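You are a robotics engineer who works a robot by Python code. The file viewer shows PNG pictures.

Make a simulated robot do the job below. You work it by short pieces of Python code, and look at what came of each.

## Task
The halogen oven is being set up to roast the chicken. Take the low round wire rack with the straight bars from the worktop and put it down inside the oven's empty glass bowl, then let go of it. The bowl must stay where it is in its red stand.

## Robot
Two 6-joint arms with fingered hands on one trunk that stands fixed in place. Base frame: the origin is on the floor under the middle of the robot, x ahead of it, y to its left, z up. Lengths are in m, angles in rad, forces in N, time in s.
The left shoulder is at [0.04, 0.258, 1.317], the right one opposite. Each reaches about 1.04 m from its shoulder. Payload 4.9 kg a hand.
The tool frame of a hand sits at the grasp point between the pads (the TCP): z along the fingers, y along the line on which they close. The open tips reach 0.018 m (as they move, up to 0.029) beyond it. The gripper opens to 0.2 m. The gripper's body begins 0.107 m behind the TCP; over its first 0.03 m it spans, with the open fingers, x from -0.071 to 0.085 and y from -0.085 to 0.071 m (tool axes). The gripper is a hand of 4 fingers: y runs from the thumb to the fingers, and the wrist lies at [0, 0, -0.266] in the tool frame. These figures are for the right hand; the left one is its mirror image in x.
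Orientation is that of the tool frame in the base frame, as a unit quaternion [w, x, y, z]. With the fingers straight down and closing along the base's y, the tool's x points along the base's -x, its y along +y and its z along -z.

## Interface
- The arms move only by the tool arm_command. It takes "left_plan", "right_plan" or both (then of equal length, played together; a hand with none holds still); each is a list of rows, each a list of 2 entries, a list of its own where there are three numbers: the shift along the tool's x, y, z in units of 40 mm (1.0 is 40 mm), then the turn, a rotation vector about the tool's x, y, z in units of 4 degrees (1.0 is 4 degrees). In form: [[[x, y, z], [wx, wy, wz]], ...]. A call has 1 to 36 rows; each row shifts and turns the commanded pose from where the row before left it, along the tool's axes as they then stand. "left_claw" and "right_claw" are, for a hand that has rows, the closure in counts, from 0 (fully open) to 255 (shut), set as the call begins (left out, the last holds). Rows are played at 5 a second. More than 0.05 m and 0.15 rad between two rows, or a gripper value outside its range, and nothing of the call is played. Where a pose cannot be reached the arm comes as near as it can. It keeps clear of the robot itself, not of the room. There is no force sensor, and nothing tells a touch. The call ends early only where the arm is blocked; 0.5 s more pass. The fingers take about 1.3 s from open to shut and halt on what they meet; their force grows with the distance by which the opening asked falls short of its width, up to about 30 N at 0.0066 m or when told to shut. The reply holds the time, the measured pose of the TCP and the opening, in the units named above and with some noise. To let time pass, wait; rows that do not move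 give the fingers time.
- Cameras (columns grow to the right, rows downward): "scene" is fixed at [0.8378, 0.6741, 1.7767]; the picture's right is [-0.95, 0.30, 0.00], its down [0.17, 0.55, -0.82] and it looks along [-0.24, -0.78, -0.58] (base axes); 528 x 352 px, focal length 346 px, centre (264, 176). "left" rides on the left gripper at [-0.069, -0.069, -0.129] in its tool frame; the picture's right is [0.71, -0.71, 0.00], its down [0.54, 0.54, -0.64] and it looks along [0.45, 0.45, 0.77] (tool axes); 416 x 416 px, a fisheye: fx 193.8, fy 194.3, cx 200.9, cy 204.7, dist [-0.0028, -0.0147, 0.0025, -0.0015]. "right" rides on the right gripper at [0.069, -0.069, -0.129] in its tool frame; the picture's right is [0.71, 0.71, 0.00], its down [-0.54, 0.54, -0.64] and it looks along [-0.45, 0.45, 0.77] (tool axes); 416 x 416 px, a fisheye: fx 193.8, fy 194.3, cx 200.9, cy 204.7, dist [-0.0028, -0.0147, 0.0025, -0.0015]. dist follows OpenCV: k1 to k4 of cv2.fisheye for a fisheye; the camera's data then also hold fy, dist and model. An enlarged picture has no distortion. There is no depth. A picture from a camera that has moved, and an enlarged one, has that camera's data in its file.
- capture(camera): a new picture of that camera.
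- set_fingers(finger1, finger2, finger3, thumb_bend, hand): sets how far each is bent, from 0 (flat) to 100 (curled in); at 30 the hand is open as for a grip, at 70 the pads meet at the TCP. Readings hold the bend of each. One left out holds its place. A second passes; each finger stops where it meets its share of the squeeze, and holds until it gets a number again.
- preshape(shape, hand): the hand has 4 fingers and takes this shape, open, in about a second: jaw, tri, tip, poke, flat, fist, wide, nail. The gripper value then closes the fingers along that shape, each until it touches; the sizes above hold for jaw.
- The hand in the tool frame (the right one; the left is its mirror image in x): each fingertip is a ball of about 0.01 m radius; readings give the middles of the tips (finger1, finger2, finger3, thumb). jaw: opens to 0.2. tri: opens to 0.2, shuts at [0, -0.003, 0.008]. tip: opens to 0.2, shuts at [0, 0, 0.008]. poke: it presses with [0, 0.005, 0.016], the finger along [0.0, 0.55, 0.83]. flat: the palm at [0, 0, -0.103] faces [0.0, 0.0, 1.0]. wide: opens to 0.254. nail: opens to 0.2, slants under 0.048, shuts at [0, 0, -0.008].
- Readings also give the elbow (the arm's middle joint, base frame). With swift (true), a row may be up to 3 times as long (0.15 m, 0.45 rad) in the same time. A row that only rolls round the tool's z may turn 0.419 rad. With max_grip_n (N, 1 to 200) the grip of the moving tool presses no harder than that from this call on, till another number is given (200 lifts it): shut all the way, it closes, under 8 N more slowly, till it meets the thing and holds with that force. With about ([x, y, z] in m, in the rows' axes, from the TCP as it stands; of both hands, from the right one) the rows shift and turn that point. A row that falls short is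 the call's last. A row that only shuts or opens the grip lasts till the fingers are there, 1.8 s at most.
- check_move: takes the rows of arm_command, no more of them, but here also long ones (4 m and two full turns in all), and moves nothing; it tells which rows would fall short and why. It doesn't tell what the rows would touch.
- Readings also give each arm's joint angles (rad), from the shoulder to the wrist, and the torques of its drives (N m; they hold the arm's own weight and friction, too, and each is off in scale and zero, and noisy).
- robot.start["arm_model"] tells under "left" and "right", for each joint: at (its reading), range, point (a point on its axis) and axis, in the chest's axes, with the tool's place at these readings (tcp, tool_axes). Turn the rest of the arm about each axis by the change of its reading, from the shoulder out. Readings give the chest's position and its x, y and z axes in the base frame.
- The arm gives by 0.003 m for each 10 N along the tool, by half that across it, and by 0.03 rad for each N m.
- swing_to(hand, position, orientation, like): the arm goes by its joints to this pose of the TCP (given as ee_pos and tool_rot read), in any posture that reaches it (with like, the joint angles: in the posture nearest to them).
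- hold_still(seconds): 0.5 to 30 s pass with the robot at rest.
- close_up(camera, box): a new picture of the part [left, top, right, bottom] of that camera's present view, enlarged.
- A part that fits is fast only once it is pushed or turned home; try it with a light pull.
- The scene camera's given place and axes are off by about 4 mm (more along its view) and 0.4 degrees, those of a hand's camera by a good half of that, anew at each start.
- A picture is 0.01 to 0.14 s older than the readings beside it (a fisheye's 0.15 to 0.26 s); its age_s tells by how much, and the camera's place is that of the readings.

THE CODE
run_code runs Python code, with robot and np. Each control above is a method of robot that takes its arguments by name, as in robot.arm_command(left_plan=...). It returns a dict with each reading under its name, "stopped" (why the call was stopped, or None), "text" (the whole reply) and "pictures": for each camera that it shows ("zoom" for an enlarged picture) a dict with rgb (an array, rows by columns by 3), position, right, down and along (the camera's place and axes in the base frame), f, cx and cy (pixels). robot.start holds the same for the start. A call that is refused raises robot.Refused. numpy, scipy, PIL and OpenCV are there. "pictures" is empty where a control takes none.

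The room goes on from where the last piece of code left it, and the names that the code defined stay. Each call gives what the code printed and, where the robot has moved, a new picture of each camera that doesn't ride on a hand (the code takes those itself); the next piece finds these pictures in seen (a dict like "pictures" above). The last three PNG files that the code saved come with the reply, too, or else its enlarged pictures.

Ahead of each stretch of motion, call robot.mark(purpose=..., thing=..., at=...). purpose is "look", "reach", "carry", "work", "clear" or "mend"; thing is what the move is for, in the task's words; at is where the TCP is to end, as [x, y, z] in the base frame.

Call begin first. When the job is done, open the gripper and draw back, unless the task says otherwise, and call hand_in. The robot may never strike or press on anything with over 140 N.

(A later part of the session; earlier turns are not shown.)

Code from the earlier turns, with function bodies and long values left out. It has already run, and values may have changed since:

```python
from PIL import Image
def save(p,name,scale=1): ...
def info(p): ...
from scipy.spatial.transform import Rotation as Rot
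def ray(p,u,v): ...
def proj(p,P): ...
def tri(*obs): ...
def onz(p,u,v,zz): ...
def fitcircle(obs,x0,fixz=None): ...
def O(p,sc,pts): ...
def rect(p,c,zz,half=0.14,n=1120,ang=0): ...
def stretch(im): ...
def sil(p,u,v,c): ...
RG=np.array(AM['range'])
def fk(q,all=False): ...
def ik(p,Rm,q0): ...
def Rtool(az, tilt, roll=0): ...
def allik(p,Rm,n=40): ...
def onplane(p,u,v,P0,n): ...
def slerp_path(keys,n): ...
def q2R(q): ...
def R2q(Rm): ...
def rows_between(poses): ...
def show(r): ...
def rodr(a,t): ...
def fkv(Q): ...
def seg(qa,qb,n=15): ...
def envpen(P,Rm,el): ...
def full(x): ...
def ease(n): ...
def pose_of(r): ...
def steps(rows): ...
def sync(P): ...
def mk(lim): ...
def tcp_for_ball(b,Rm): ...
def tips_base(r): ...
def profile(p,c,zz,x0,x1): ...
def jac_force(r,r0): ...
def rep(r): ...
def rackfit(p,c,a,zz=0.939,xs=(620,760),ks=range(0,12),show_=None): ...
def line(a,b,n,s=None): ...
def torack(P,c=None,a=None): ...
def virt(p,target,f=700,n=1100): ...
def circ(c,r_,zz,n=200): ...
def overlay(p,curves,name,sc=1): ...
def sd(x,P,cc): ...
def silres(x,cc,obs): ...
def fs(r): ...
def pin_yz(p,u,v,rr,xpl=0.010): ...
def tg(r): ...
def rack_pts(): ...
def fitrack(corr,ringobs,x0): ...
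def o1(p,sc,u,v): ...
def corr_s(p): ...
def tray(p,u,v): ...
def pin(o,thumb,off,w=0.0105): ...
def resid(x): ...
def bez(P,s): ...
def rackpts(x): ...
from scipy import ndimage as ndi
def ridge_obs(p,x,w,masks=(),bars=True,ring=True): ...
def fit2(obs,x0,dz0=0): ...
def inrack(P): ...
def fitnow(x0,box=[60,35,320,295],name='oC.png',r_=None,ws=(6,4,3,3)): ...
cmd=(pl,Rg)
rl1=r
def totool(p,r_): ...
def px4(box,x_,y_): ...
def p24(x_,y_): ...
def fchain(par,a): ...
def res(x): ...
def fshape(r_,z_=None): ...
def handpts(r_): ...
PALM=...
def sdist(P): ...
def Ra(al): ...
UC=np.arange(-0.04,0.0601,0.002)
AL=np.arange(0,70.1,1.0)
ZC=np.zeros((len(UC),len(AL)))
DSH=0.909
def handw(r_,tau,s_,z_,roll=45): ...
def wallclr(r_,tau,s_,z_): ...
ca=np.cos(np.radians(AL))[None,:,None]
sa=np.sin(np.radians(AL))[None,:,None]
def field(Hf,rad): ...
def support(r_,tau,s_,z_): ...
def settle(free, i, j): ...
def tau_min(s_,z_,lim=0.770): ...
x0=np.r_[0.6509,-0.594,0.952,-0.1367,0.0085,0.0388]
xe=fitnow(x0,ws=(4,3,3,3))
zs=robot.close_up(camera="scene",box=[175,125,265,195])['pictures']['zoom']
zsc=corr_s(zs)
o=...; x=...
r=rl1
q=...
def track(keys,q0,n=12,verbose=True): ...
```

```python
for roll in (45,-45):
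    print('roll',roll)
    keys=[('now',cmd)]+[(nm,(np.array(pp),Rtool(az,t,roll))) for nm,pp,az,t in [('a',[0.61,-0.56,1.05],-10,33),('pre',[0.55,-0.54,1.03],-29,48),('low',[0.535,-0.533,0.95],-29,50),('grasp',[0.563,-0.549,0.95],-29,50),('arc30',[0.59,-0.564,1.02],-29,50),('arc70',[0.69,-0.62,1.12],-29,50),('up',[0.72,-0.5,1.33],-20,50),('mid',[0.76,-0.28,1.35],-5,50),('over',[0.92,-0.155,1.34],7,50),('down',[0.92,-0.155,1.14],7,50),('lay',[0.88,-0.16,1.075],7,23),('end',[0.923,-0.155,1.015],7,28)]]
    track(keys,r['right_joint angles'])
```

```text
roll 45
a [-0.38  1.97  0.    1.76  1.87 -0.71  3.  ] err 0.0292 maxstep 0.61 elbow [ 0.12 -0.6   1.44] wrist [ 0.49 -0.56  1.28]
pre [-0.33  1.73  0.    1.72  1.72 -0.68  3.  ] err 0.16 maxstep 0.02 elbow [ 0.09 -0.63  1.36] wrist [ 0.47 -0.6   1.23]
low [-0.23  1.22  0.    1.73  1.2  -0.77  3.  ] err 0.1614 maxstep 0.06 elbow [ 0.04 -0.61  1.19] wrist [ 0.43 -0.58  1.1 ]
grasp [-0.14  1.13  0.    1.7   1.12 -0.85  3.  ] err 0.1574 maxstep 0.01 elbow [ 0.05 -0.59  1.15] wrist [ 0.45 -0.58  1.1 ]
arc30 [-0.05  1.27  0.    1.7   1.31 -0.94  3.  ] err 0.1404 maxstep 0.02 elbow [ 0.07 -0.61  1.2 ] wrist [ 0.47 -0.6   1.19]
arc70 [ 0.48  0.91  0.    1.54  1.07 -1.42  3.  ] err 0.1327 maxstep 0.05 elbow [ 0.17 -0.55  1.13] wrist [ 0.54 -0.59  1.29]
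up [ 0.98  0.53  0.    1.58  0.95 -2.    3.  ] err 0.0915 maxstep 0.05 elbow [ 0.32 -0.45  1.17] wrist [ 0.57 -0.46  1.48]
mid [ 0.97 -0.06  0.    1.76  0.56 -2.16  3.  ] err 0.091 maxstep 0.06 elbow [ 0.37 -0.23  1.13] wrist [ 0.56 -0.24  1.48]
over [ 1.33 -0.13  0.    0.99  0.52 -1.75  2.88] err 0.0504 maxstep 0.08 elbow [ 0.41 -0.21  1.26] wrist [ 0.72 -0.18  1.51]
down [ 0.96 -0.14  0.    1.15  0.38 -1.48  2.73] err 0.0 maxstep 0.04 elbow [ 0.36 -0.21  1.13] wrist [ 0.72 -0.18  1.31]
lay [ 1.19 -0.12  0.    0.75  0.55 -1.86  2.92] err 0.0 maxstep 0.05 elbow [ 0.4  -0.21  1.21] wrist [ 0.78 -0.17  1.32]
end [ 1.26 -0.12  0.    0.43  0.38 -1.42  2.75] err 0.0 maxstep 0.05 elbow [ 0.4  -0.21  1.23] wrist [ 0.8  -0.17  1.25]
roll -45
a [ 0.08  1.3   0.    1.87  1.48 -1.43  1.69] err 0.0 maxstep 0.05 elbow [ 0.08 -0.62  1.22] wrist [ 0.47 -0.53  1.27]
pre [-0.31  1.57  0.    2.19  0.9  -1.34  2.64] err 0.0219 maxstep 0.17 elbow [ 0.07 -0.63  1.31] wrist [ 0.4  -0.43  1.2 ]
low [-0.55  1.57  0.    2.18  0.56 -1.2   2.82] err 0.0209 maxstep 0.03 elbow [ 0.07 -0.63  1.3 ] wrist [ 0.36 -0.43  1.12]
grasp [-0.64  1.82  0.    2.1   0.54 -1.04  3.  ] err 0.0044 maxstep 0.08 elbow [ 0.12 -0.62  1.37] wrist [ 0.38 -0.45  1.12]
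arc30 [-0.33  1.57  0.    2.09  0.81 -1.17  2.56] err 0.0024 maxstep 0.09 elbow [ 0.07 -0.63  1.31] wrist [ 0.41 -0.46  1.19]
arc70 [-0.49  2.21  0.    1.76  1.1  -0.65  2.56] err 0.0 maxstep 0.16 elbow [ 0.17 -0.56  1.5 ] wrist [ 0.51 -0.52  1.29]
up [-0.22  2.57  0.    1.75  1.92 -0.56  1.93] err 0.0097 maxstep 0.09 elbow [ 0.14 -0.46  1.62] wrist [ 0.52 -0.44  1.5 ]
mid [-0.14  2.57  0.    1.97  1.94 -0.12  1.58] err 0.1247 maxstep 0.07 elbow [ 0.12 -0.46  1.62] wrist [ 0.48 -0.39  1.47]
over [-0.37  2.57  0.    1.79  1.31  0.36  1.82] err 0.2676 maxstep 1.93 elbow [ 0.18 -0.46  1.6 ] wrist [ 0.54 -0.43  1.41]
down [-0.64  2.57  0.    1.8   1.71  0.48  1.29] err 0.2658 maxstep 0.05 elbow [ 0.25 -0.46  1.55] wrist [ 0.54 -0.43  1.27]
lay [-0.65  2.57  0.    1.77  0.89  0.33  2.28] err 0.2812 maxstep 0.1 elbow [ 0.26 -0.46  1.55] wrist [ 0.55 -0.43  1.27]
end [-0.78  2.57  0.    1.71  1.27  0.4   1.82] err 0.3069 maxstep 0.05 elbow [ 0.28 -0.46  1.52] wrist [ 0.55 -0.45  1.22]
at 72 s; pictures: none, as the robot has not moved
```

```python
def ik_down(pp,Rm):
    best=None
    for q0 in ([0.3,0.9,0,1.6,1.2,-1.7,2.0],[0.1,0.7,0,2.0,0.8,-1.8,2.4],[0.6,0.3,0,1.9,0.5,-2.0,2.0],[0.3,1.0,0,1.3,1.8,-1.3,0.5],[0.2,0.4,0,2.1,0.0,-1.5,-2.5]):
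        q,e=ik(pp,Rm,q0)
        if e<1e-4 and q[1]<1.5 and q[5]<0: return q
    return None
rc=xe[:3]
for tau in (35,42,50,60):
    print('tau',tau)
    for az in range(-90,61,10):
        f=np.array([np.cos(np.radians(az)),np.sin(np.radians(az)),0]);pp=rc-0.0986*f;pp[2]=0.95
        q=ik_down(pp,Rtool(az,tau,-45))
        print('  ',az,None if q is None else (q.round(2).tolist(),fk(q,True)[1][3].round(2).tolist()))
```

```text
tau 35
   -90 None
   -80 ([0.49, 0.22, 0.0, 1.56, 0.48, -2.38, 2.83], [0.24, -0.34, 1.01])
   -70 ([0.38, 0.29, 0.0, 1.71, 0.56, -2.31, 2.67], [0.2, -0.36, 1.0])
   -60 ([0.28, 0.4, 0.0, 1.83, 0.68, -2.23, 2.54], [0.17, -0.4, 1.0])
   -50 ([0.17, 0.57, 0.0, 1.92, 0.82, -2.1, 2.42], [0.13, -0.46, 1.01])
   -40 ([0.05, 0.8, 0.0, 1.98, 0.95, -1.88, 2.31], [0.09, -0.52, 1.06])
   -30 ([-0.11, 1.11, 0.0, 2.01, 1.06, -1.53, 2.19], [0.05, -0.59, 1.15])
   -20 None
   -10 None
   0 None
   10 None
   20 None
   30 None
   40 ([0.12, 1.19, 0.0, 1.23, 2.14, -1.49, 0.12], [0.09, -0.6, 1.18])
   50 ([0.43, 1.02, 0.0, 0.99, 2.07, -1.84, 0.02], [0.15, -0.58, 1.15])
   60 ([0.76, 0.9, 0.0, 0.66, 1.93, -2.11, -0.15], [0.22, -0.55, 1.17])
tau 42
   -90 ([0.58, 0.12, 0.0, 1.38, 0.21, -2.33, 2.93], [0.27, -0.3, 1.03])
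   -80 ([0.46, 0.16, 0.0, 1.57, 0.23, -2.26, 2.73], [0.23, -0.32, 1.0])
   -70 ([0.34, 0.23, 0.0, 1.74, 0.3, -2.18, 2.57], [0.19, -0.34, 0.99])
   -60 ([0.23, 0.34, 0.0, 1.87, 0.43, -2.09, 2.44], [0.15, -0.38, 0.98])
   -50 ([0.11, 0.52, 0.0, 1.97, 0.6, -1.97, 2.36], [0.11, -0.44, 1.0])
   -40 ([-0.03, 0.78, 0.0, 2.03, 0.76, -1.76, 2.3], [0.07, -0.52, 1.05])
   -30 ([-0.22, 1.16, 0.0, 2.06, 0.87, -1.39, 2.29], [0.04, -0.6, 1.17])
   -20 None
   -10 None
   0 None
   10 None
   20 None
   30 None
   40 ([0.04, 1.23, 0.0, 1.21, 2.31, -1.37, -0.05], [0.08, -0.61, 1.19])
   50 ([0.4, 1.03, 0.0, 0.93, 2.2, -1.8, -0.08], [0.14, -0.58, 1.15])
   60 ([0.83, 0.89, 0.0, 0.49, 1.99, -2.11, -0.25], [0.24, -0.55, 1.18])
tau 50
   -90 ([0.56, 0.07, 0.0, 1.35, -0.05, -2.22, 2.87], [0.27, -0.28, 1.02])
   -80 ([0.42, 0.09, 0.0, 1.57, -0.05, -2.11, 2.65], [0.22, -0.29, 0.99])
   -70 ([0.29, 0.16, 0.0, 1.74, 0.02, -2.01, 2.47], [0.18, -0.32, 0.97])
   -60 ([0.17, 0.27, 0.0, 1.89, 0.15, -1.92, 2.35], [0.13, -0.36, 0.97])
   -50 ([0.04, 0.46, 0.0, 2.0, 0.33, -1.82, 2.29], [0.09, -0.42, 0.98])
   -40 ([-0.1, 0.74, 0.0, 2.07, 0.51, -1.63, 2.29], [0.04, -0.51, 1.04])
   -30 ([-0.32, 1.17, 0.0, 2.1, 0.61, -1.29, 2.39], [0.03, -0.6, 1.17])
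   -20 None
   -10 None
   0 None
   10 None
   20 None
   30 None
   40 ([-0.03, 1.23, 0.0, 1.16, 2.5, -1.3, -0.23], [0.07, -0.61, 1.19])
   50 ([0.4, 1.03, 0.0, 0.84, 2.34, -1.79, -0.19], [0.15, -0.58, 1.15])
   60 None
tau 60
   -90 ([0.53, 0.01, 0.0, 1.3, -0.33, -2.09, 2.84], [0.26, -0.26, 1.01])
   -80 ([0.38, 0.03, 0.0, 1.53, -0.36, -1.94, 2.61], [0.21, -0.27, 0.98])
   -70 ([0.23, 0.08, 0.0, 1.73, -0.31, -1.81, 2.42], [0.16, -0.29, 0.96])
   -60 ([0.1, 0.18, 0.0, 1.88, -0.19, -1.69, 2.28], [0.11, -0.33, 0.96])
   -50 ([-0.04, 0.37, 0.0, 2.0, -0.01, -1.59, 2.23], [0.06, -0.39, 0.97])
   -40 ([-0.18, 0.65, 0.0, 2.08, 0.18, -1.45, 2.27], [0.02, -0.48, 1.02])
   -30 ([-0.39, 1.07, 0.0, 2.11, 0.27, -1.21, 2.46], [0.0, -0.58, 1.14])
   -20 None
   -10 None
   0 None
   10 None
   20 None
   30 None
   40 ([-0.04, 1.19, 0.0, 1.08, 2.7, -1.31, -0.4], [0.07, -0.6, 1.18])
   50 ([0.45, 0.99, 0.0, 0.68, 2.5, -1.85, -0.3], [0.16, -0.57, 1.15])
   60 None
at 72 s; pictures: none, as the robot has not moved
```

```python
za=robot.close_up(camera="scene",box=[188,143,254,187])['pictures']['zoom']
Image.fromarray(stretch(za['rgb'])).resize((1320,880),Image.LANCZOS).save('za.png')
zb1=robot.close_up(camera="right",box=[150,95,260,205])['pictures']['zoom']
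zb2=robot.close_up(camera="right",box=[110,120,220,230])['pictures']['zoom']
W=Image.new('RGB',(1660,830));W.paste(Image.fromarray(stretch(zb2['rgb'])).resize((830,830),Image.LANCZOS),(0,0));W.paste(Image.fromarray(stretch(zb1['rgb'])).resize((830,830),Image.LANCZOS),(830,0));W.save('zb.png')
```

```text
at 72 s; pictures: za.png, zb.png
```

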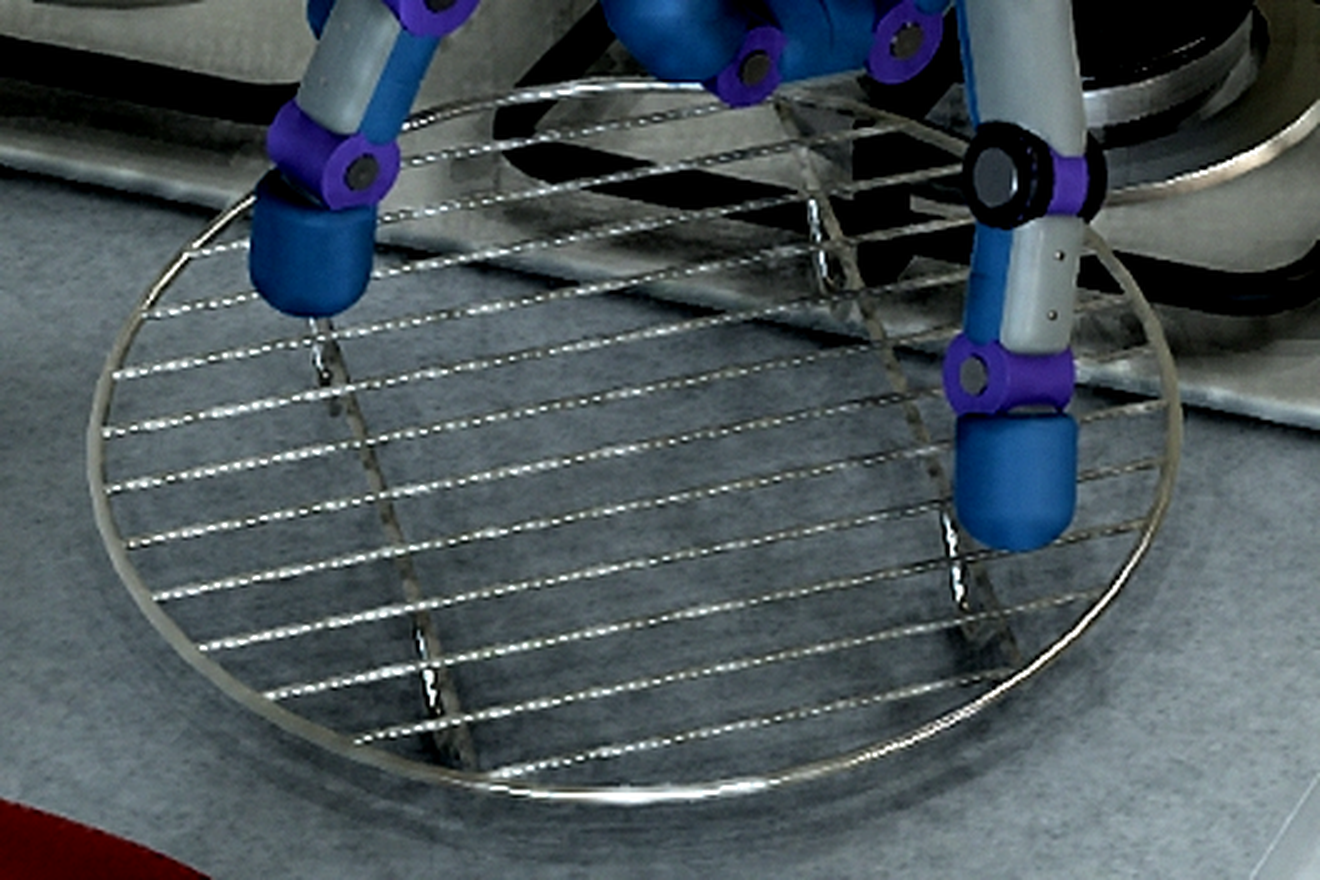

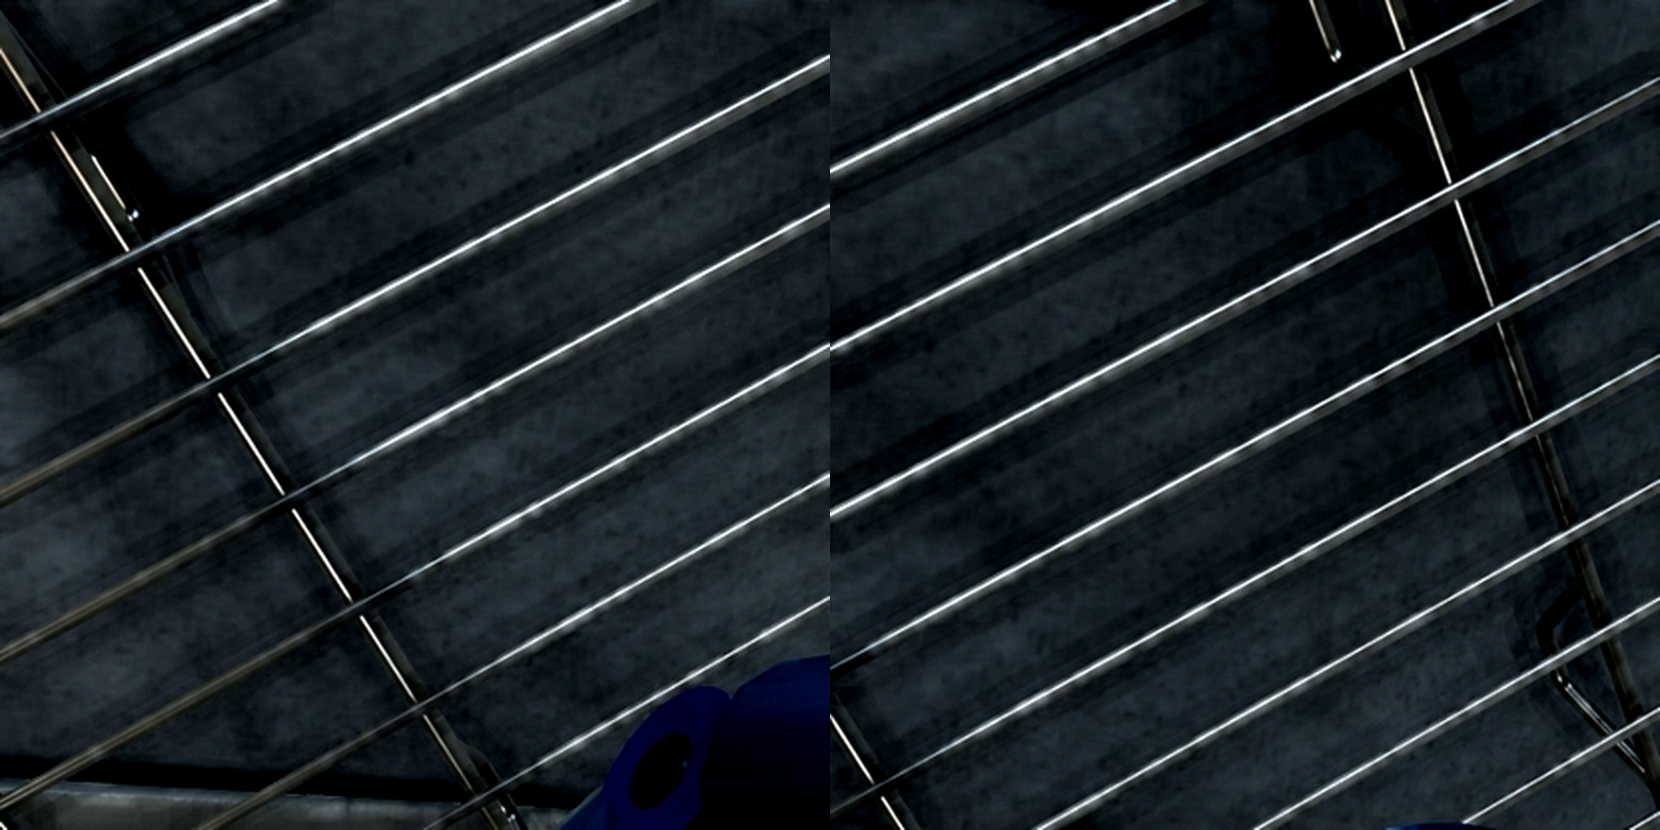

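```python
def grasp_pose(xk,azrel,tau,rad_=0.094,up=0.0055):
    Rk=Rot.from_rotvec(xk[3:6]).as_matrix()
    Rm=Rk@Rtool(azrel,tau,-45)
    N=np.array([-np.sqrt(rad_**2-0.0453**2),0.0453,0])
    p=xk[:3]+Rk@N-0.008*Rm[:,2]; n=Rk[:,2]
    p=p+n*(up-(p-xk[:3])@n)
    return p,Rm
xk=xe.copy();xk[2]=0.948
for azrel in (-34,-37,-40):
    G=grasp_pose(xk,azrel,58);f=G[1][:,2].copy();f[2]=0;f/=np.linalg.norm(f)
    print(azrel,G[0].round(3),np.degrees(np.arctan2(f[1],f[0])).round(1),np.degrees(np.arccos(-G[1][2,2])).round(1),ik_down(*G),ik_down(G[0]-0.035*f+[0,0,0.02],G[1]))
    H,rad=handpts(0.028);Hw=H@G[1].T+G[0];print('  lowest',(Hw[...,2]-rad).min(1).round(4),(PALM@G[1].T+G[0])[:,2].min().round(3))
```

```text
-34 [ 0.561 -0.548  0.947] -35.8 62.7 [-0.3283  0.8654  0.      2.1036  0.1577 -1.3042  2.2763] [-0.4206  0.9915  0.      2.2257  0.2099 -1.4184  2.4437]
  lowest [0.947  0.9519 0.9132 0.9048] 0.936
-37 [ 0.561 -0.547  0.947] -38.6 63.1 [-0.2886  0.7767  0.      2.0956  0.1263 -1.3566  2.2517] [-0.3616  0.8463  0.      2.2162  0.1711 -1.468   2.3594]
  lowest [0.9471 0.9518 0.9128 0.9047] 0.935
-40 [ 0.562 -0.547  0.947] -41.5 63.4 [-0.2519  0.6957  0.      2.0851  0.089  -1.4036  2.2362] [-0.3121  0.7242  0.      2.2036  0.1232 -1.5102  2.3011]
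  lowest [0.9473 0.9518 0.9125 0.9047] 0.934
at 72 s; pictures: none, as the robot has not moved
```

```python
def grasp_pose(xk,azrel=-36,tau=46,rad_=0.093,r_=0.035,below=0.0155):
    Rk=Rot.from_rotvec(xk[3:6]).as_matrix();n=Rk[:,2]
    Rm=Rk@Rtool(azrel,tau,-45)
    N=np.array([-np.sqrt(rad_**2-0.0453**2),0.0453,0])
    p=xk[:3]+Rk@N-0.008*Rm[:,2]
    b=p+Rm@np.array([0,-r_,0.008])
    return p+n*(-below-(b-xk[:3])@n),Rm
G=grasp_pose(xk);fG=G[1][:,2].copy();fG[2]=0;fG/=np.linalg.norm(fG)
print(G[0].round(4),np.degrees(np.arctan2(fG[1],fG[0])).round(1),np.degrees(np.arccos(-G[1][2,2])).round(1))
H,rad=handpts(0.035);Hw=H@G[1].T+G[0];print('lowest',(Hw[...,2]-rad).min(1).round(4))
Rk=Rot.from_rotvec(xk[3:6]).as_matrix();T=(Hw[:,-1]-xk[:3])@Rk;print(np.c_[T,np.hypot(T[:,0],T[:,1])].round(4))
P1=(G[0]-0.032*fG+[0,0,0.06],G[1]);q1=ik_down(*P1);q0=ik(*cmd,rl1['right_joint angles'])[0];print(q0.round(2),q1.round(2),ik_down(G[0]-0.032*fG,G[1]).round(2),ik_down(*G).round(2))
n=16;S=ease(n);poses=[]
tips=np.array(rl1['right_fingertips']+[[-0.036,0,-0.0475]])
for s_ in S:
    T=fk(q0+(q1-q0)*s_);pp=T[:3,3]+np.array([0,0,0.035])*np.sin(np.pi*s_**0.6);poses.append((pp,T[:3,:3]))
poses[0]=cmd;poses[-1]=P1
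q=q0
for pp,Rm in poses:
    q,e=ik(pp,Rm,q);W=tips@Rm.T+pp;T=(W-xk[:3])@Rk
    print(pp.round(3),q[1].round(2),round(e,4),W[:,2].round(3),np.where(np.hypot(T[:,0],T[:,1])<0.135,T[:,2],9).round(3))
rows=rows_between(poses);print(steps(rows));print(robot.check_move(right_plan=rows)['text'])
```

```text
[ 0.5632 -0.5475  0.9491] -39.8 51.1
lowest [0.9491 0.955  0.917  0.9084]
[[-0.0528  0.0552  0.0201  0.0764]
 [-0.0819  0.0152  0.0201  0.0833]
 [-0.1097  0.0354 -0.0155  0.1152]
 [-0.0806  0.0754 -0.0155  0.1104]]
[ 0.4   0.95  0.    1.42  1.63 -1.81  1.57] [-0.23  1.17  0.    2.25  0.76 -1.69  2.5 ] [-0.26  0.9   0.    2.17  0.53 -1.6   2.31] [-0.18  0.88  0.    2.09  0.53 -1.56  2.22]
[ 0.635 -0.61   0.986] 0.95 0.0 [1.015 0.989 1.049 0.972 1.016] [0.07  0.023 0.098 0.036 0.062]
[ 0.631 -0.612  0.997] 0.97 0.0 [1.024 1.001 1.059 0.98  1.027] [0.079 0.035 0.109 0.044 0.073]
[ 0.625 -0.614  1.002] 0.98 0.0 [1.028 1.01  1.064 0.982 1.034] [0.081 0.043 0.114 0.046 0.08 ]
[ 0.618 -0.617  1.006] 1.0 0.0 [1.029 1.018 1.068 0.981 1.038] [0.082 9.    0.117 0.044 0.084]
[ 0.611 -0.619  1.008] 1.02 0.0 [1.029 1.026 1.069 0.977 1.041] [0.081 9.    0.118 0.041 0.087]
[ 0.603 -0.62   1.009] 1.04 0.0 [1.028 1.033 1.069 0.972 1.042] [0.08  9.    0.119 0.035 0.089]
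[ 0.595 -0.619  1.009] 1.06 0.0 [1.028 1.04  1.068 0.966 1.042] [0.079 9.    0.118 0.029 0.089]
[ 0.587 -0.617  1.009] 1.09 0.0 [1.027 1.046 1.066 0.959 1.041] [0.079 9.    0.117 0.022 0.089]
[ 0.58  -0.612  1.008] 1.11 0.0 [1.027 1.052 1.064 0.952 1.039] [0.08  9.    0.117 0.016 0.088]
[ 0.573 -0.604  1.008] 1.13 0.0 [1.029 1.057 1.062 0.946 1.036] [0.082 9.    0.116 0.01  0.087]
[ 0.566 -0.594  1.007] 1.15 0.0 [1.03  1.062 1.06  0.941 1.033] [0.085 0.099 0.116 0.006 9.   ]
[ 0.56  -0.583  1.007] 1.16 0.0 [1.033 1.066 1.059 0.937 1.031] [0.09  0.104 0.116 9.    9.   ]
[ 0.555 -0.57   1.007] 1.17 0.0 [1.036 1.069 1.058 0.934 1.028] [0.095 0.11  0.117 9.    9.   ]
[ 0.55  -0.557  1.007] 1.18 0.0 [1.039 1.072 1.057 0.933 1.026] [0.1   0.114 0.119 9.    9.   ]
[ 0.545 -0.545  1.008] 1.18 0.0 [1.043 1.074 1.057 0.932 1.024] [0.105 0.118 9.    9.    9.   ]
[ 0.541 -0.534  1.009] 1.17 0.0 [1.045 1.075 1.057 0.932 1.023] [0.11  0.121 9.    9.    9.   ]
[ 0.539 -0.527  1.009] 1.17 0.0 [1.048 1.076 1.057 0.933 1.022] [0.113 0.123 9.    9.    9.   ]
(np.float64(0.0139), np.float64(0.07))
every row is in reach
right fingertips at the last pose, as now bent (base frame): [[0.62, -0.495, 1.047], [0.545, -0.619, 1.075], [0.526, -0.489, 1.056], [0.542, -0.441, 0.932]]
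at 72 s; pictures: scene
```

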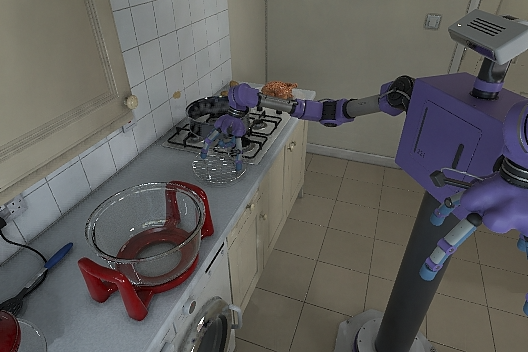

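```python
G=grasp_pose(xk,rad_=0.090)
P1=(G[0]-0.034*fG+[0,0,0.065],G[1]);q1=ik_down(*P1)
n=15;S=ease(n);poses=[]
for s_ in S:
    T=fk(q0+(q1-q0)*s_);pp=T[:3,3]+np.array([0.022,0.012,0.045])*np.sin(np.pi*s_)**0.8+np.array([0,0,0.012])*np.sin(np.pi*s_**0.4);poses.append((pp,T[:3,:3]))
poses[0]=cmd;poses[-1]=P1
q=q0;mn=9;mq=0
for pp,Rm in poses:
    q,e=ik(pp,Rm,q);W=tips@Rm.T+pp;T=(W-xk[:3])@Rk
    mn=min(mn,np.where(np.hypot(T[:,0],T[:,1])<0.14,T[:,2],9)[[0,2,3,4]].min());mq=max(mq,q[1])
rows=rows_between(poses);print(steps(rows),mn,mq)
H,rad=handpts(0.11);Hw=H@P1[1].T+P1[0];print(Hw[:,-1].round(3),(Hw[...,2]-rad).min(1).round(3))
assert mn>0.02 and mq<1.3
robot.mark(purpose="mend",thing="low round wire rack",at=P1[0].round(3).tolist())
r=robot.arm_command(right_plan=rows);cmd=P1;show(r)
r=robot.preshape(shape="jaw",hand="right");fs(r)
pC=robot.capture(camera="right")['pictures']['right'];overlay(pC,[(rackpts(xk),'red')],'pC.png',2.4)
```

```text
(np.float64(0.0152), np.float64(0.074)) 0.03208208815291026 1.1535389723749214
[[ 0.633 -0.487  1.059]
 [ 0.547 -0.615  1.078]
 [ 0.457 -0.572  0.959]
 [ 0.544 -0.444  0.94 ]] [1.048 1.067 0.948 0.929]
stopped None
clock 75.1
right_ee_pos [0.5406, -0.5243, 1.0133]
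right_tool_rot [0.313, 0.895, 0.111, 0.296]
right_finger_gap 0.134
right_bend [36.0, 28.0, 100.0, 31.0]
right_fingertips [[0.0948, 0.0008, 0.0087], [0.0006, 0.1129, 0.007], [0.0259, -0.0002, -0.0572], [0.0004, -0.1151, 0.0069]]
right_joint angles [-0.216, 1.148, 0.0, 2.251, 0.761, -1.703, 2.489]
right_joint torques [11.45, 18.36, 0.25, 4.94, -1.44, -0.26, 0.25]
76.0 jaw 0.1912 [30.0, 30.0, 32.0, 32.0] [[0.1104, -0.0002, 0.0087], [0.0003, 0.1096, 0.0082], [-0.1037, 0.0005, 0.0103], [0.0001, -0.1093, 0.0075]]
at 76 s; pictures: scene, pC.png
```

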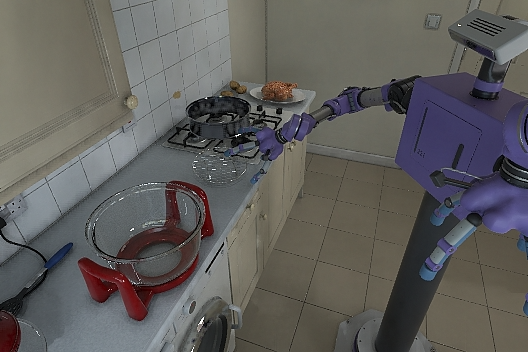

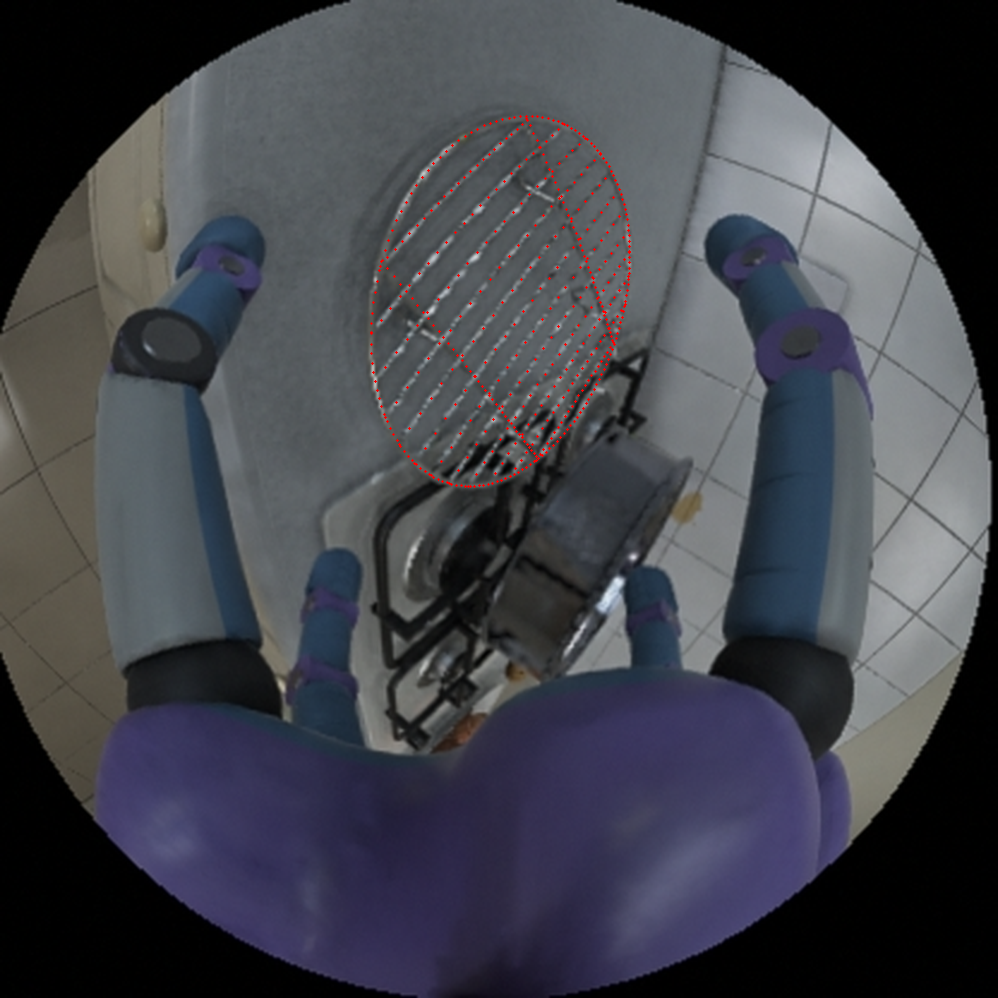

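```python
DC=np.array([-0.001,0.0011,0.0023])
def corr_h(p,r_,k=0.7): q=dict(p); q['position']=np.array(p['position'])+k*pose_of(r_)[1]@DC; return q
def fitnow(x0,r_,box,name='oC.png',ws=(6,4,3,3),extra=[]):
    z=corr_h(robot.close_up(camera="right",box=box)['pictures']['zoom'],r_); x=np.array(x0[:6]).copy()
    for w in ws:
        o=ridge_obs(z,x,w); xx,e=fit2(o,x); x=xx[:6]
    print(len(o),x.round(4),round(e,5),Rot.from_rotvec(x[3:6]).as_matrix()[:,2].round(3))
    overlay(z,[(rackpts(x),'red'),(tips_base(r_),'lime')]+extra,name,2.4)
    return x,z
xf,zf=fitnow(xk,r,[120,35,300,215],ws=(4,3,3,2.5))
print(xk.round(4))
```

```text
176 [ 0.651  -0.5953  0.9477 -0.1469  0.0004  0.0372] 7e-05 [-0.002  0.146  0.989]
[ 0.6509 -0.5936  0.948  -0.1463  0.0016  0.0374]
at 76 s; pictures: oC.png
```

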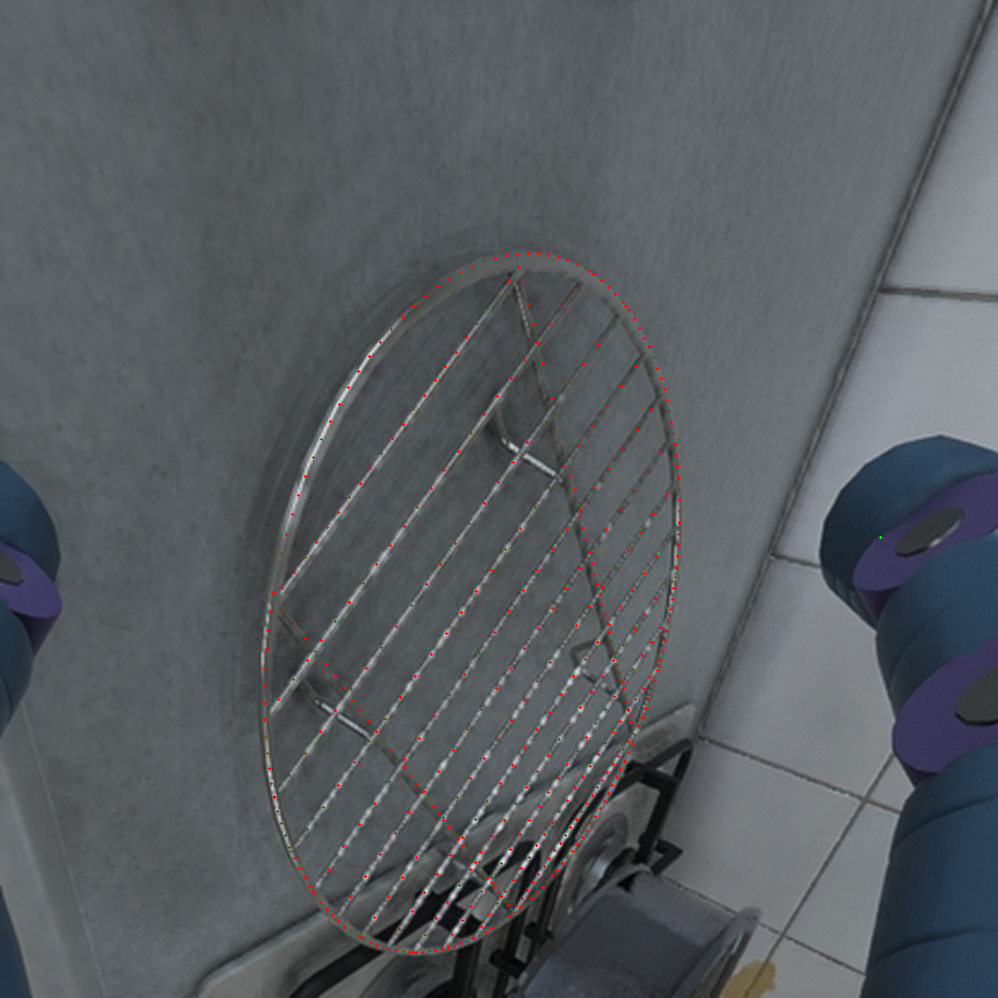

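```python
xk=xf.copy();xk[2]=0.947
G=grasp_pose(xk,rad_=0.090)
P2=(G[0]-0.028*fG+[0,0,0.003],G[1])
rows=rows_between(line(cmd,P2,8,np.linspace(0,1,9)**2*(3-2*np.linspace(0,1,9))));print(steps(rows),G[0],P2[0])
robot.mark(purpose="reach",thing="low round wire rack",at=P2[0].round(3).tolist())
r=robot.arm_command(right_plan=rows,right_claw=191);cmd=P2;show(r);rp2=r
xg,zg=fitnow(xk,r,[105,60,305,260],ws=(4,3,3,2.5))
Rk=Rot.from_rotvec(xg[3:6]).as_matrix();T=(tips_base(r)-xg[:3])@Rk;print(np.c_[T,np.hypot(T[:,0],T[:,1])].round(4),tips_base(r).round(4))
zs=robot.close_up(camera="scene",box=[190,135,280,195])['pictures']['zoom']; save(zs,'zs.png',2)
```

```text
(np.float64(0.0117), np.float64(0.0)) [ 0.5668 -0.5491  0.9479] [ 0.5452 -0.5312  0.9509]
stopped None
clock 78.3
right_ee_pos [0.5462, -0.5303, 0.9505]
right_tool_rot [0.313, 0.896, 0.111, 0.295]
right_finger_gap 0.0549
right_bend [58.0, 59.0, 59.0, 59.0]
right_fingertips [[0.0382, -0.0001, 0.0085], [-0.0003, 0.0386, 0.009], [-0.0378, 0.0002, 0.0091], [-0.0001, -0.0379, 0.0076]]
right_joint angles [-0.234, 0.894, 0.0, 2.154, 0.532, -1.59, 2.285]
right_joint torques [10.03, 16.24, 0.12, 7.21, -1.33, -0.25, 0.27]
68 [ 0.644  -0.5655  0.9567 -0.0793  0.0443 -0.03  ] 0.00055 [0.045 0.078 0.996]
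[[-0.0638  0.0433  0.0067  0.0771]
 [-0.0925 -0.0031  0.008   0.0926]
 [-0.1218  0.0148 -0.0334  0.1227]
 [-0.0942  0.0608 -0.0341  0.1121]] [[ 0.5819 -0.5198  0.9626]
 [ 0.5519 -0.565   0.9689]
 [ 0.5214 -0.5495  0.9275]
 [ 0.5501 -0.5046  0.9219]]
at 78 s; pictures: scene, oC.png, zs.png
```

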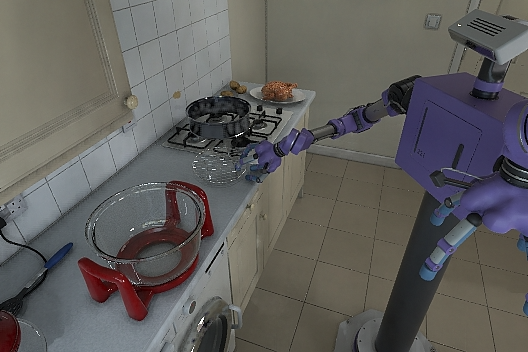

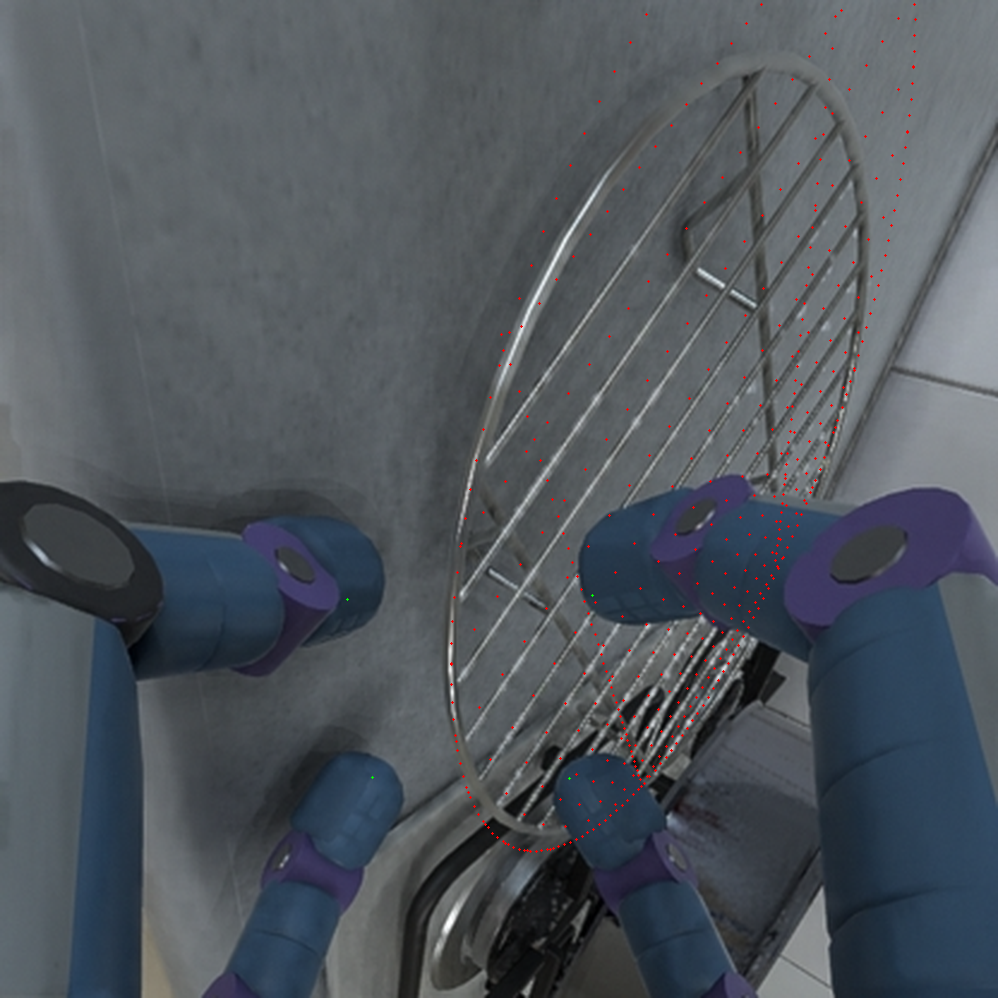

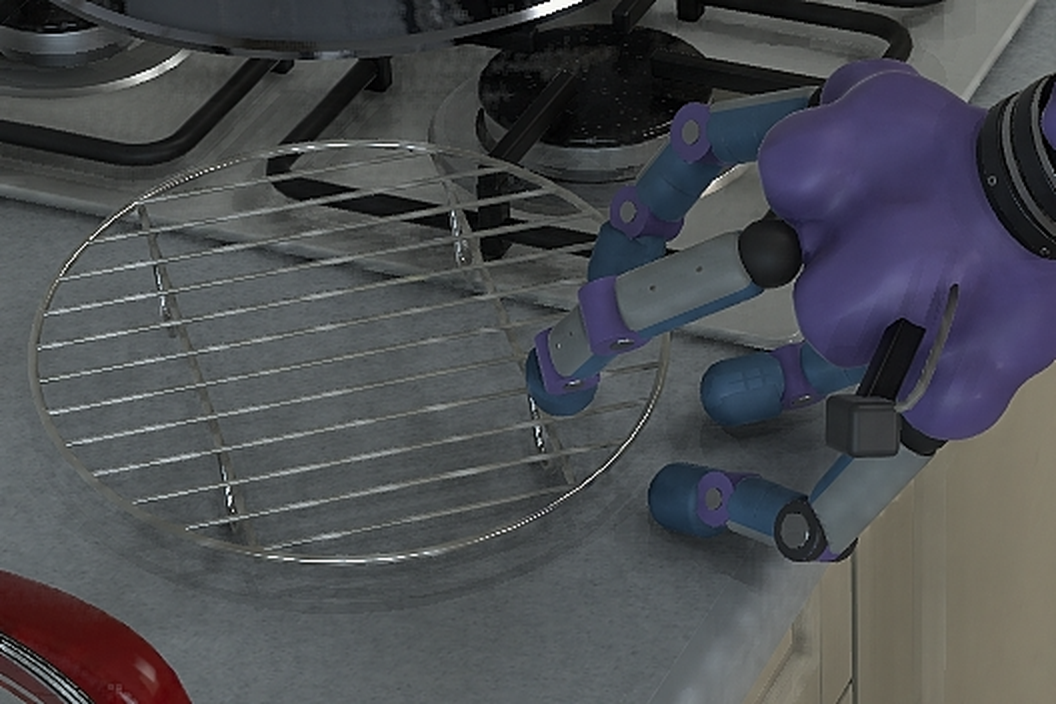

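```python
Rk=Rot.from_rotvec(xk[3:6]).as_matrix();T=(tips_base(r)-xk[:3])@Rk;print(np.c_[T,np.hypot(T[:,0],T[:,1])].round(4))
H,rad=handpts(0.038);P_,Rm=pose_of(r);Hw=H@Rm.T+P_;print('lowest',(Hw[...,2]-rad).min(1).round(4))
overlay(zg,[(rackpts(xk),'red'),(tips_base(r),'lime'),(Hw[:,[8,17]].reshape(-1,3),'yellow')],'oC.png',2.4)
```

```text
[[-0.0663  0.0749  0.0267  0.1   ]
 [-0.0979  0.0305  0.0263  0.1026]
 [-0.1278  0.053  -0.0122  0.1383]
 [-0.0973  0.0971 -0.0113  0.1375]]
lowest [0.9519 0.9583 0.917  0.9083]
at 78 s; pictures: oC.png
```

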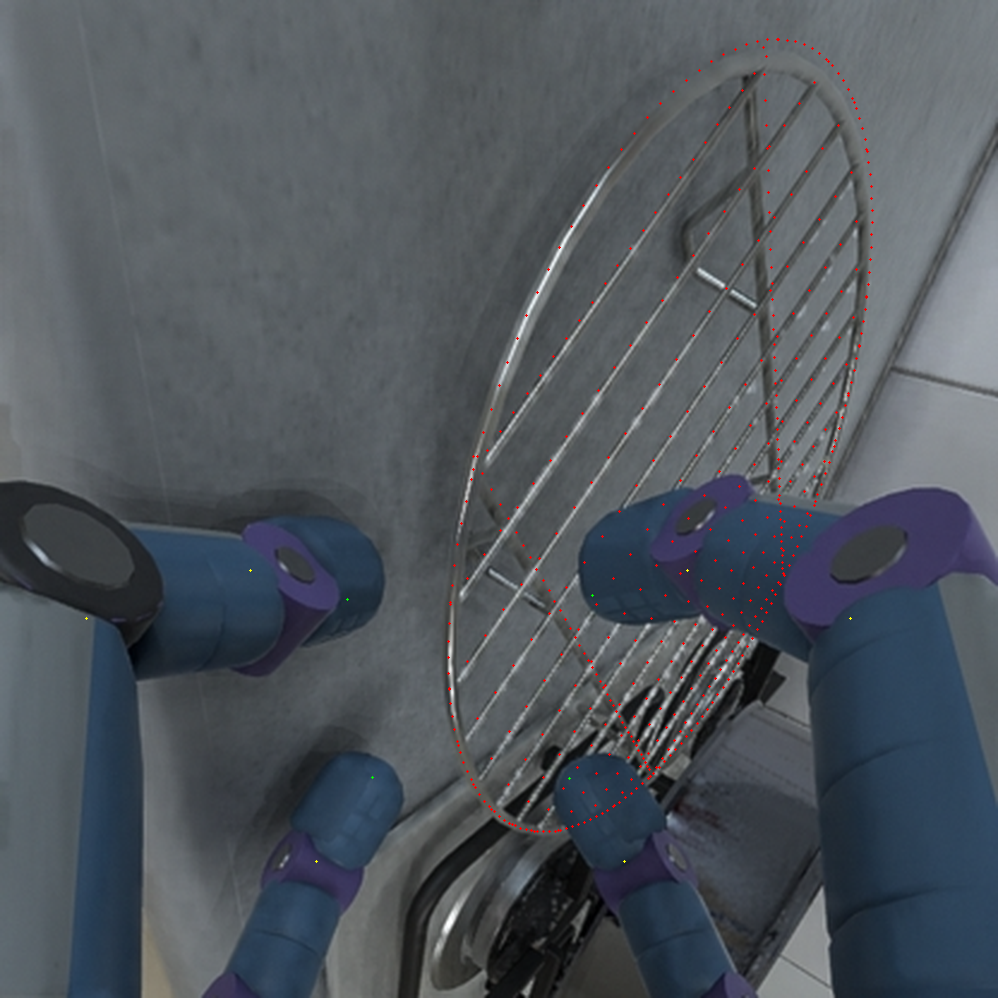

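```python
lG=np.cross([0,0,1],fG)
P3=(cmd[0]+0.0315*fG-0.0015*lG+[0,0,-0.0003],G[1])
W=tips_base(r)+P3[0]-cmd[0];T=(W-xk[:3])@Rk;print(np.c_[T,np.hypot(T[:,0],T[:,1])].round(4))
rows=rows_between(line(cmd,P3,5))
robot.mark(purpose="reach",thing="low round wire rack",at=P3[0].round(3).tolist())
r=robot.arm_command(right_plan=rows);cmd=P3;show(r);rp3=r
zh=corr_h(robot.close_up(camera="right",box=[105,60,305,260])['pictures']['zoom'],r)
overlay(zh,[(rackpts(xk),'red'),(tips_base(r),'lime')],'oC.png',2.4)
zs=robot.close_up(camera="scene",box=[190,135,280,195])['pictures']['zoom']; save(zs,'zs.png',2)
```

```text
[[-0.0438  0.0531  0.0232  0.0688]
 [-0.0755  0.0086  0.0228  0.076 ]
 [-0.1053  0.0311 -0.0157  0.1098]
 [-0.0749  0.0752 -0.0148  0.1061]]
stopped None
clock 79.7
right_ee_pos [0.5698, -0.5526, 0.9511]
right_tool_rot [0.315, 0.895, 0.112, 0.295]
right_finger_gap 0.0499
right_bend [60.0, 60.0, 60.0, 60.0]
right_fingertips [[0.0342, 0.0003, 0.0082], [0.0004, 0.0339, 0.0085], [-0.0351, 0.0, 0.0081], [-0.0001, -0.0353, 0.0084]]
right_joint angles [-0.166, 0.873, 0.0, 2.07, 0.536, -1.548, 2.204]
right_joint torques [12.06, 16.82, 0.17, 7.65, -1.44, 0.03, 0.24]
at 80 s; pictures: scene, oC.png, zs.png
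```

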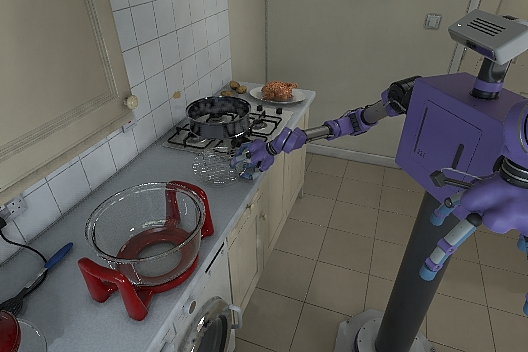

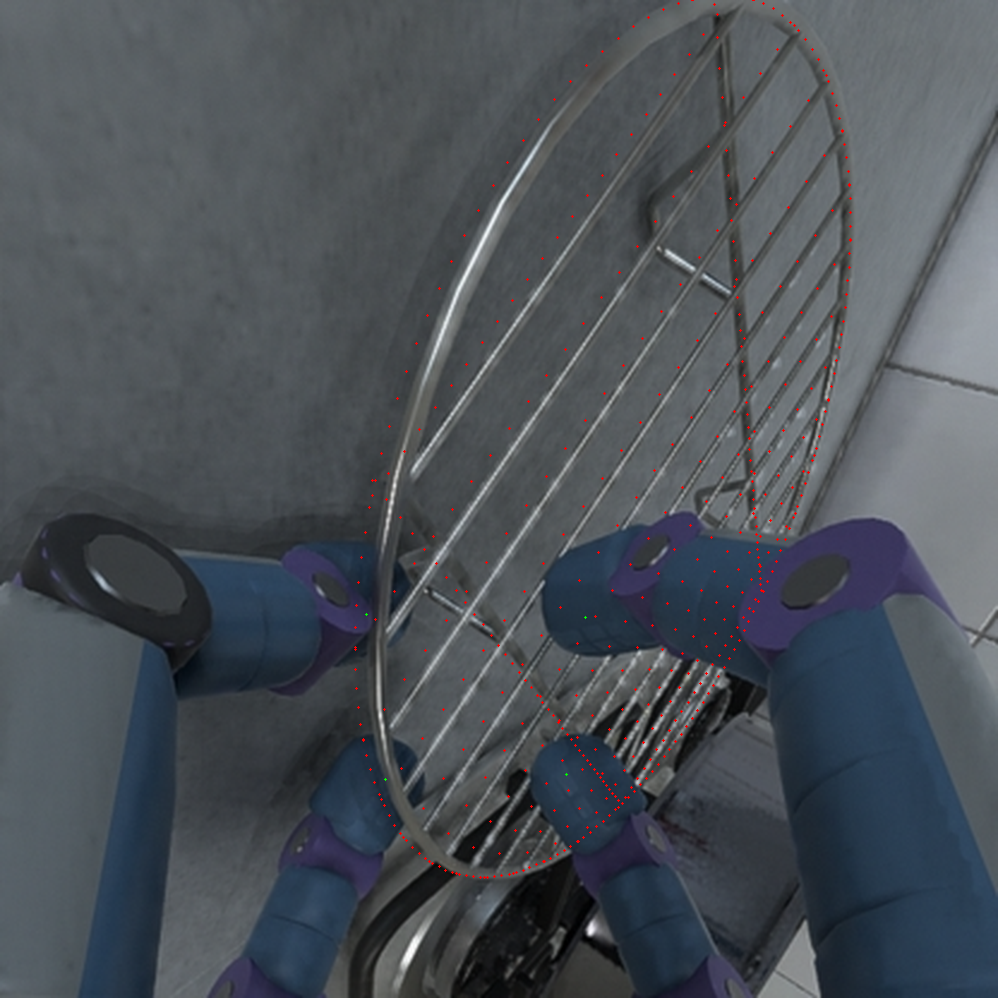

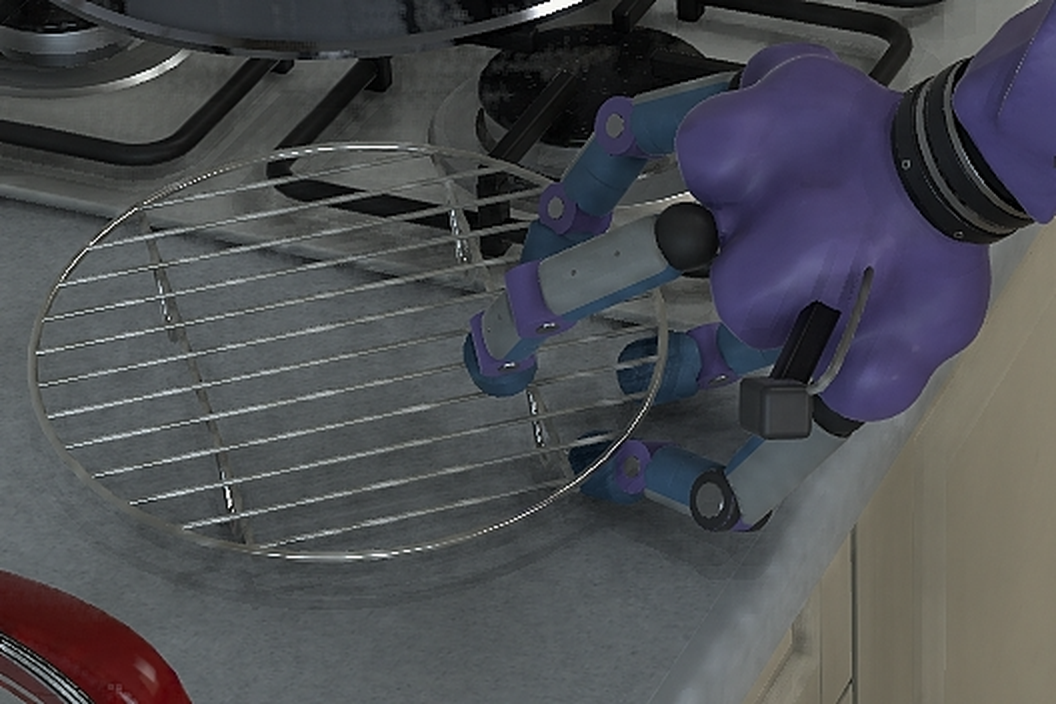

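```python
robot.mark(purpose="reach",thing="low round wire rack",at=cmd[0].round(3).tolist())
r=robot.arm_command(right_plan=[[[0,0,0],[0,0,0]]],right_claw=255,max_grip_n=20);show(r);rg3=r
print(jac_force(r,rp3).round(1))
zh=corr_h(robot.close_up(camera="right",box=[105,60,305,260])['pictures']['zoom'],r)
overlay(zh,[(rackpts(xk),'red'),(tips_base(r),'lime')],'oC.png',2.4)
zs=robot.close_up(camera="scene",box=[190,135,280,195])['pictures']['zoom']; save(zs,'zs.png',2)
```

```text
stopped None
clock 81.1
right_ee_pos [0.5697, -0.5526, 0.9512]
right_tool_rot [0.317, 0.894, 0.112, 0.296]
right_finger_gap 0.025
right_bend [63.0, 64.0, 68.0, 65.0]
right_fingertips [[0.026, 0.0006, 0.0071], [0.0011, 0.0241, 0.0079], [-0.0152, 0.0004, 0.0078], [0.0001, -0.0224, 0.0079]]
right_joint angles [-0.168, 0.873, 0.0, 2.07, 0.532, -1.546, 2.204]
right_joint torques [11.86, 16.6, 0.2, 7.51, -1.14, 0.04, 0.3]
[-0.3 -0.2  0.7]
at 81 s; pictures: scene, oC.png, zs.png
```

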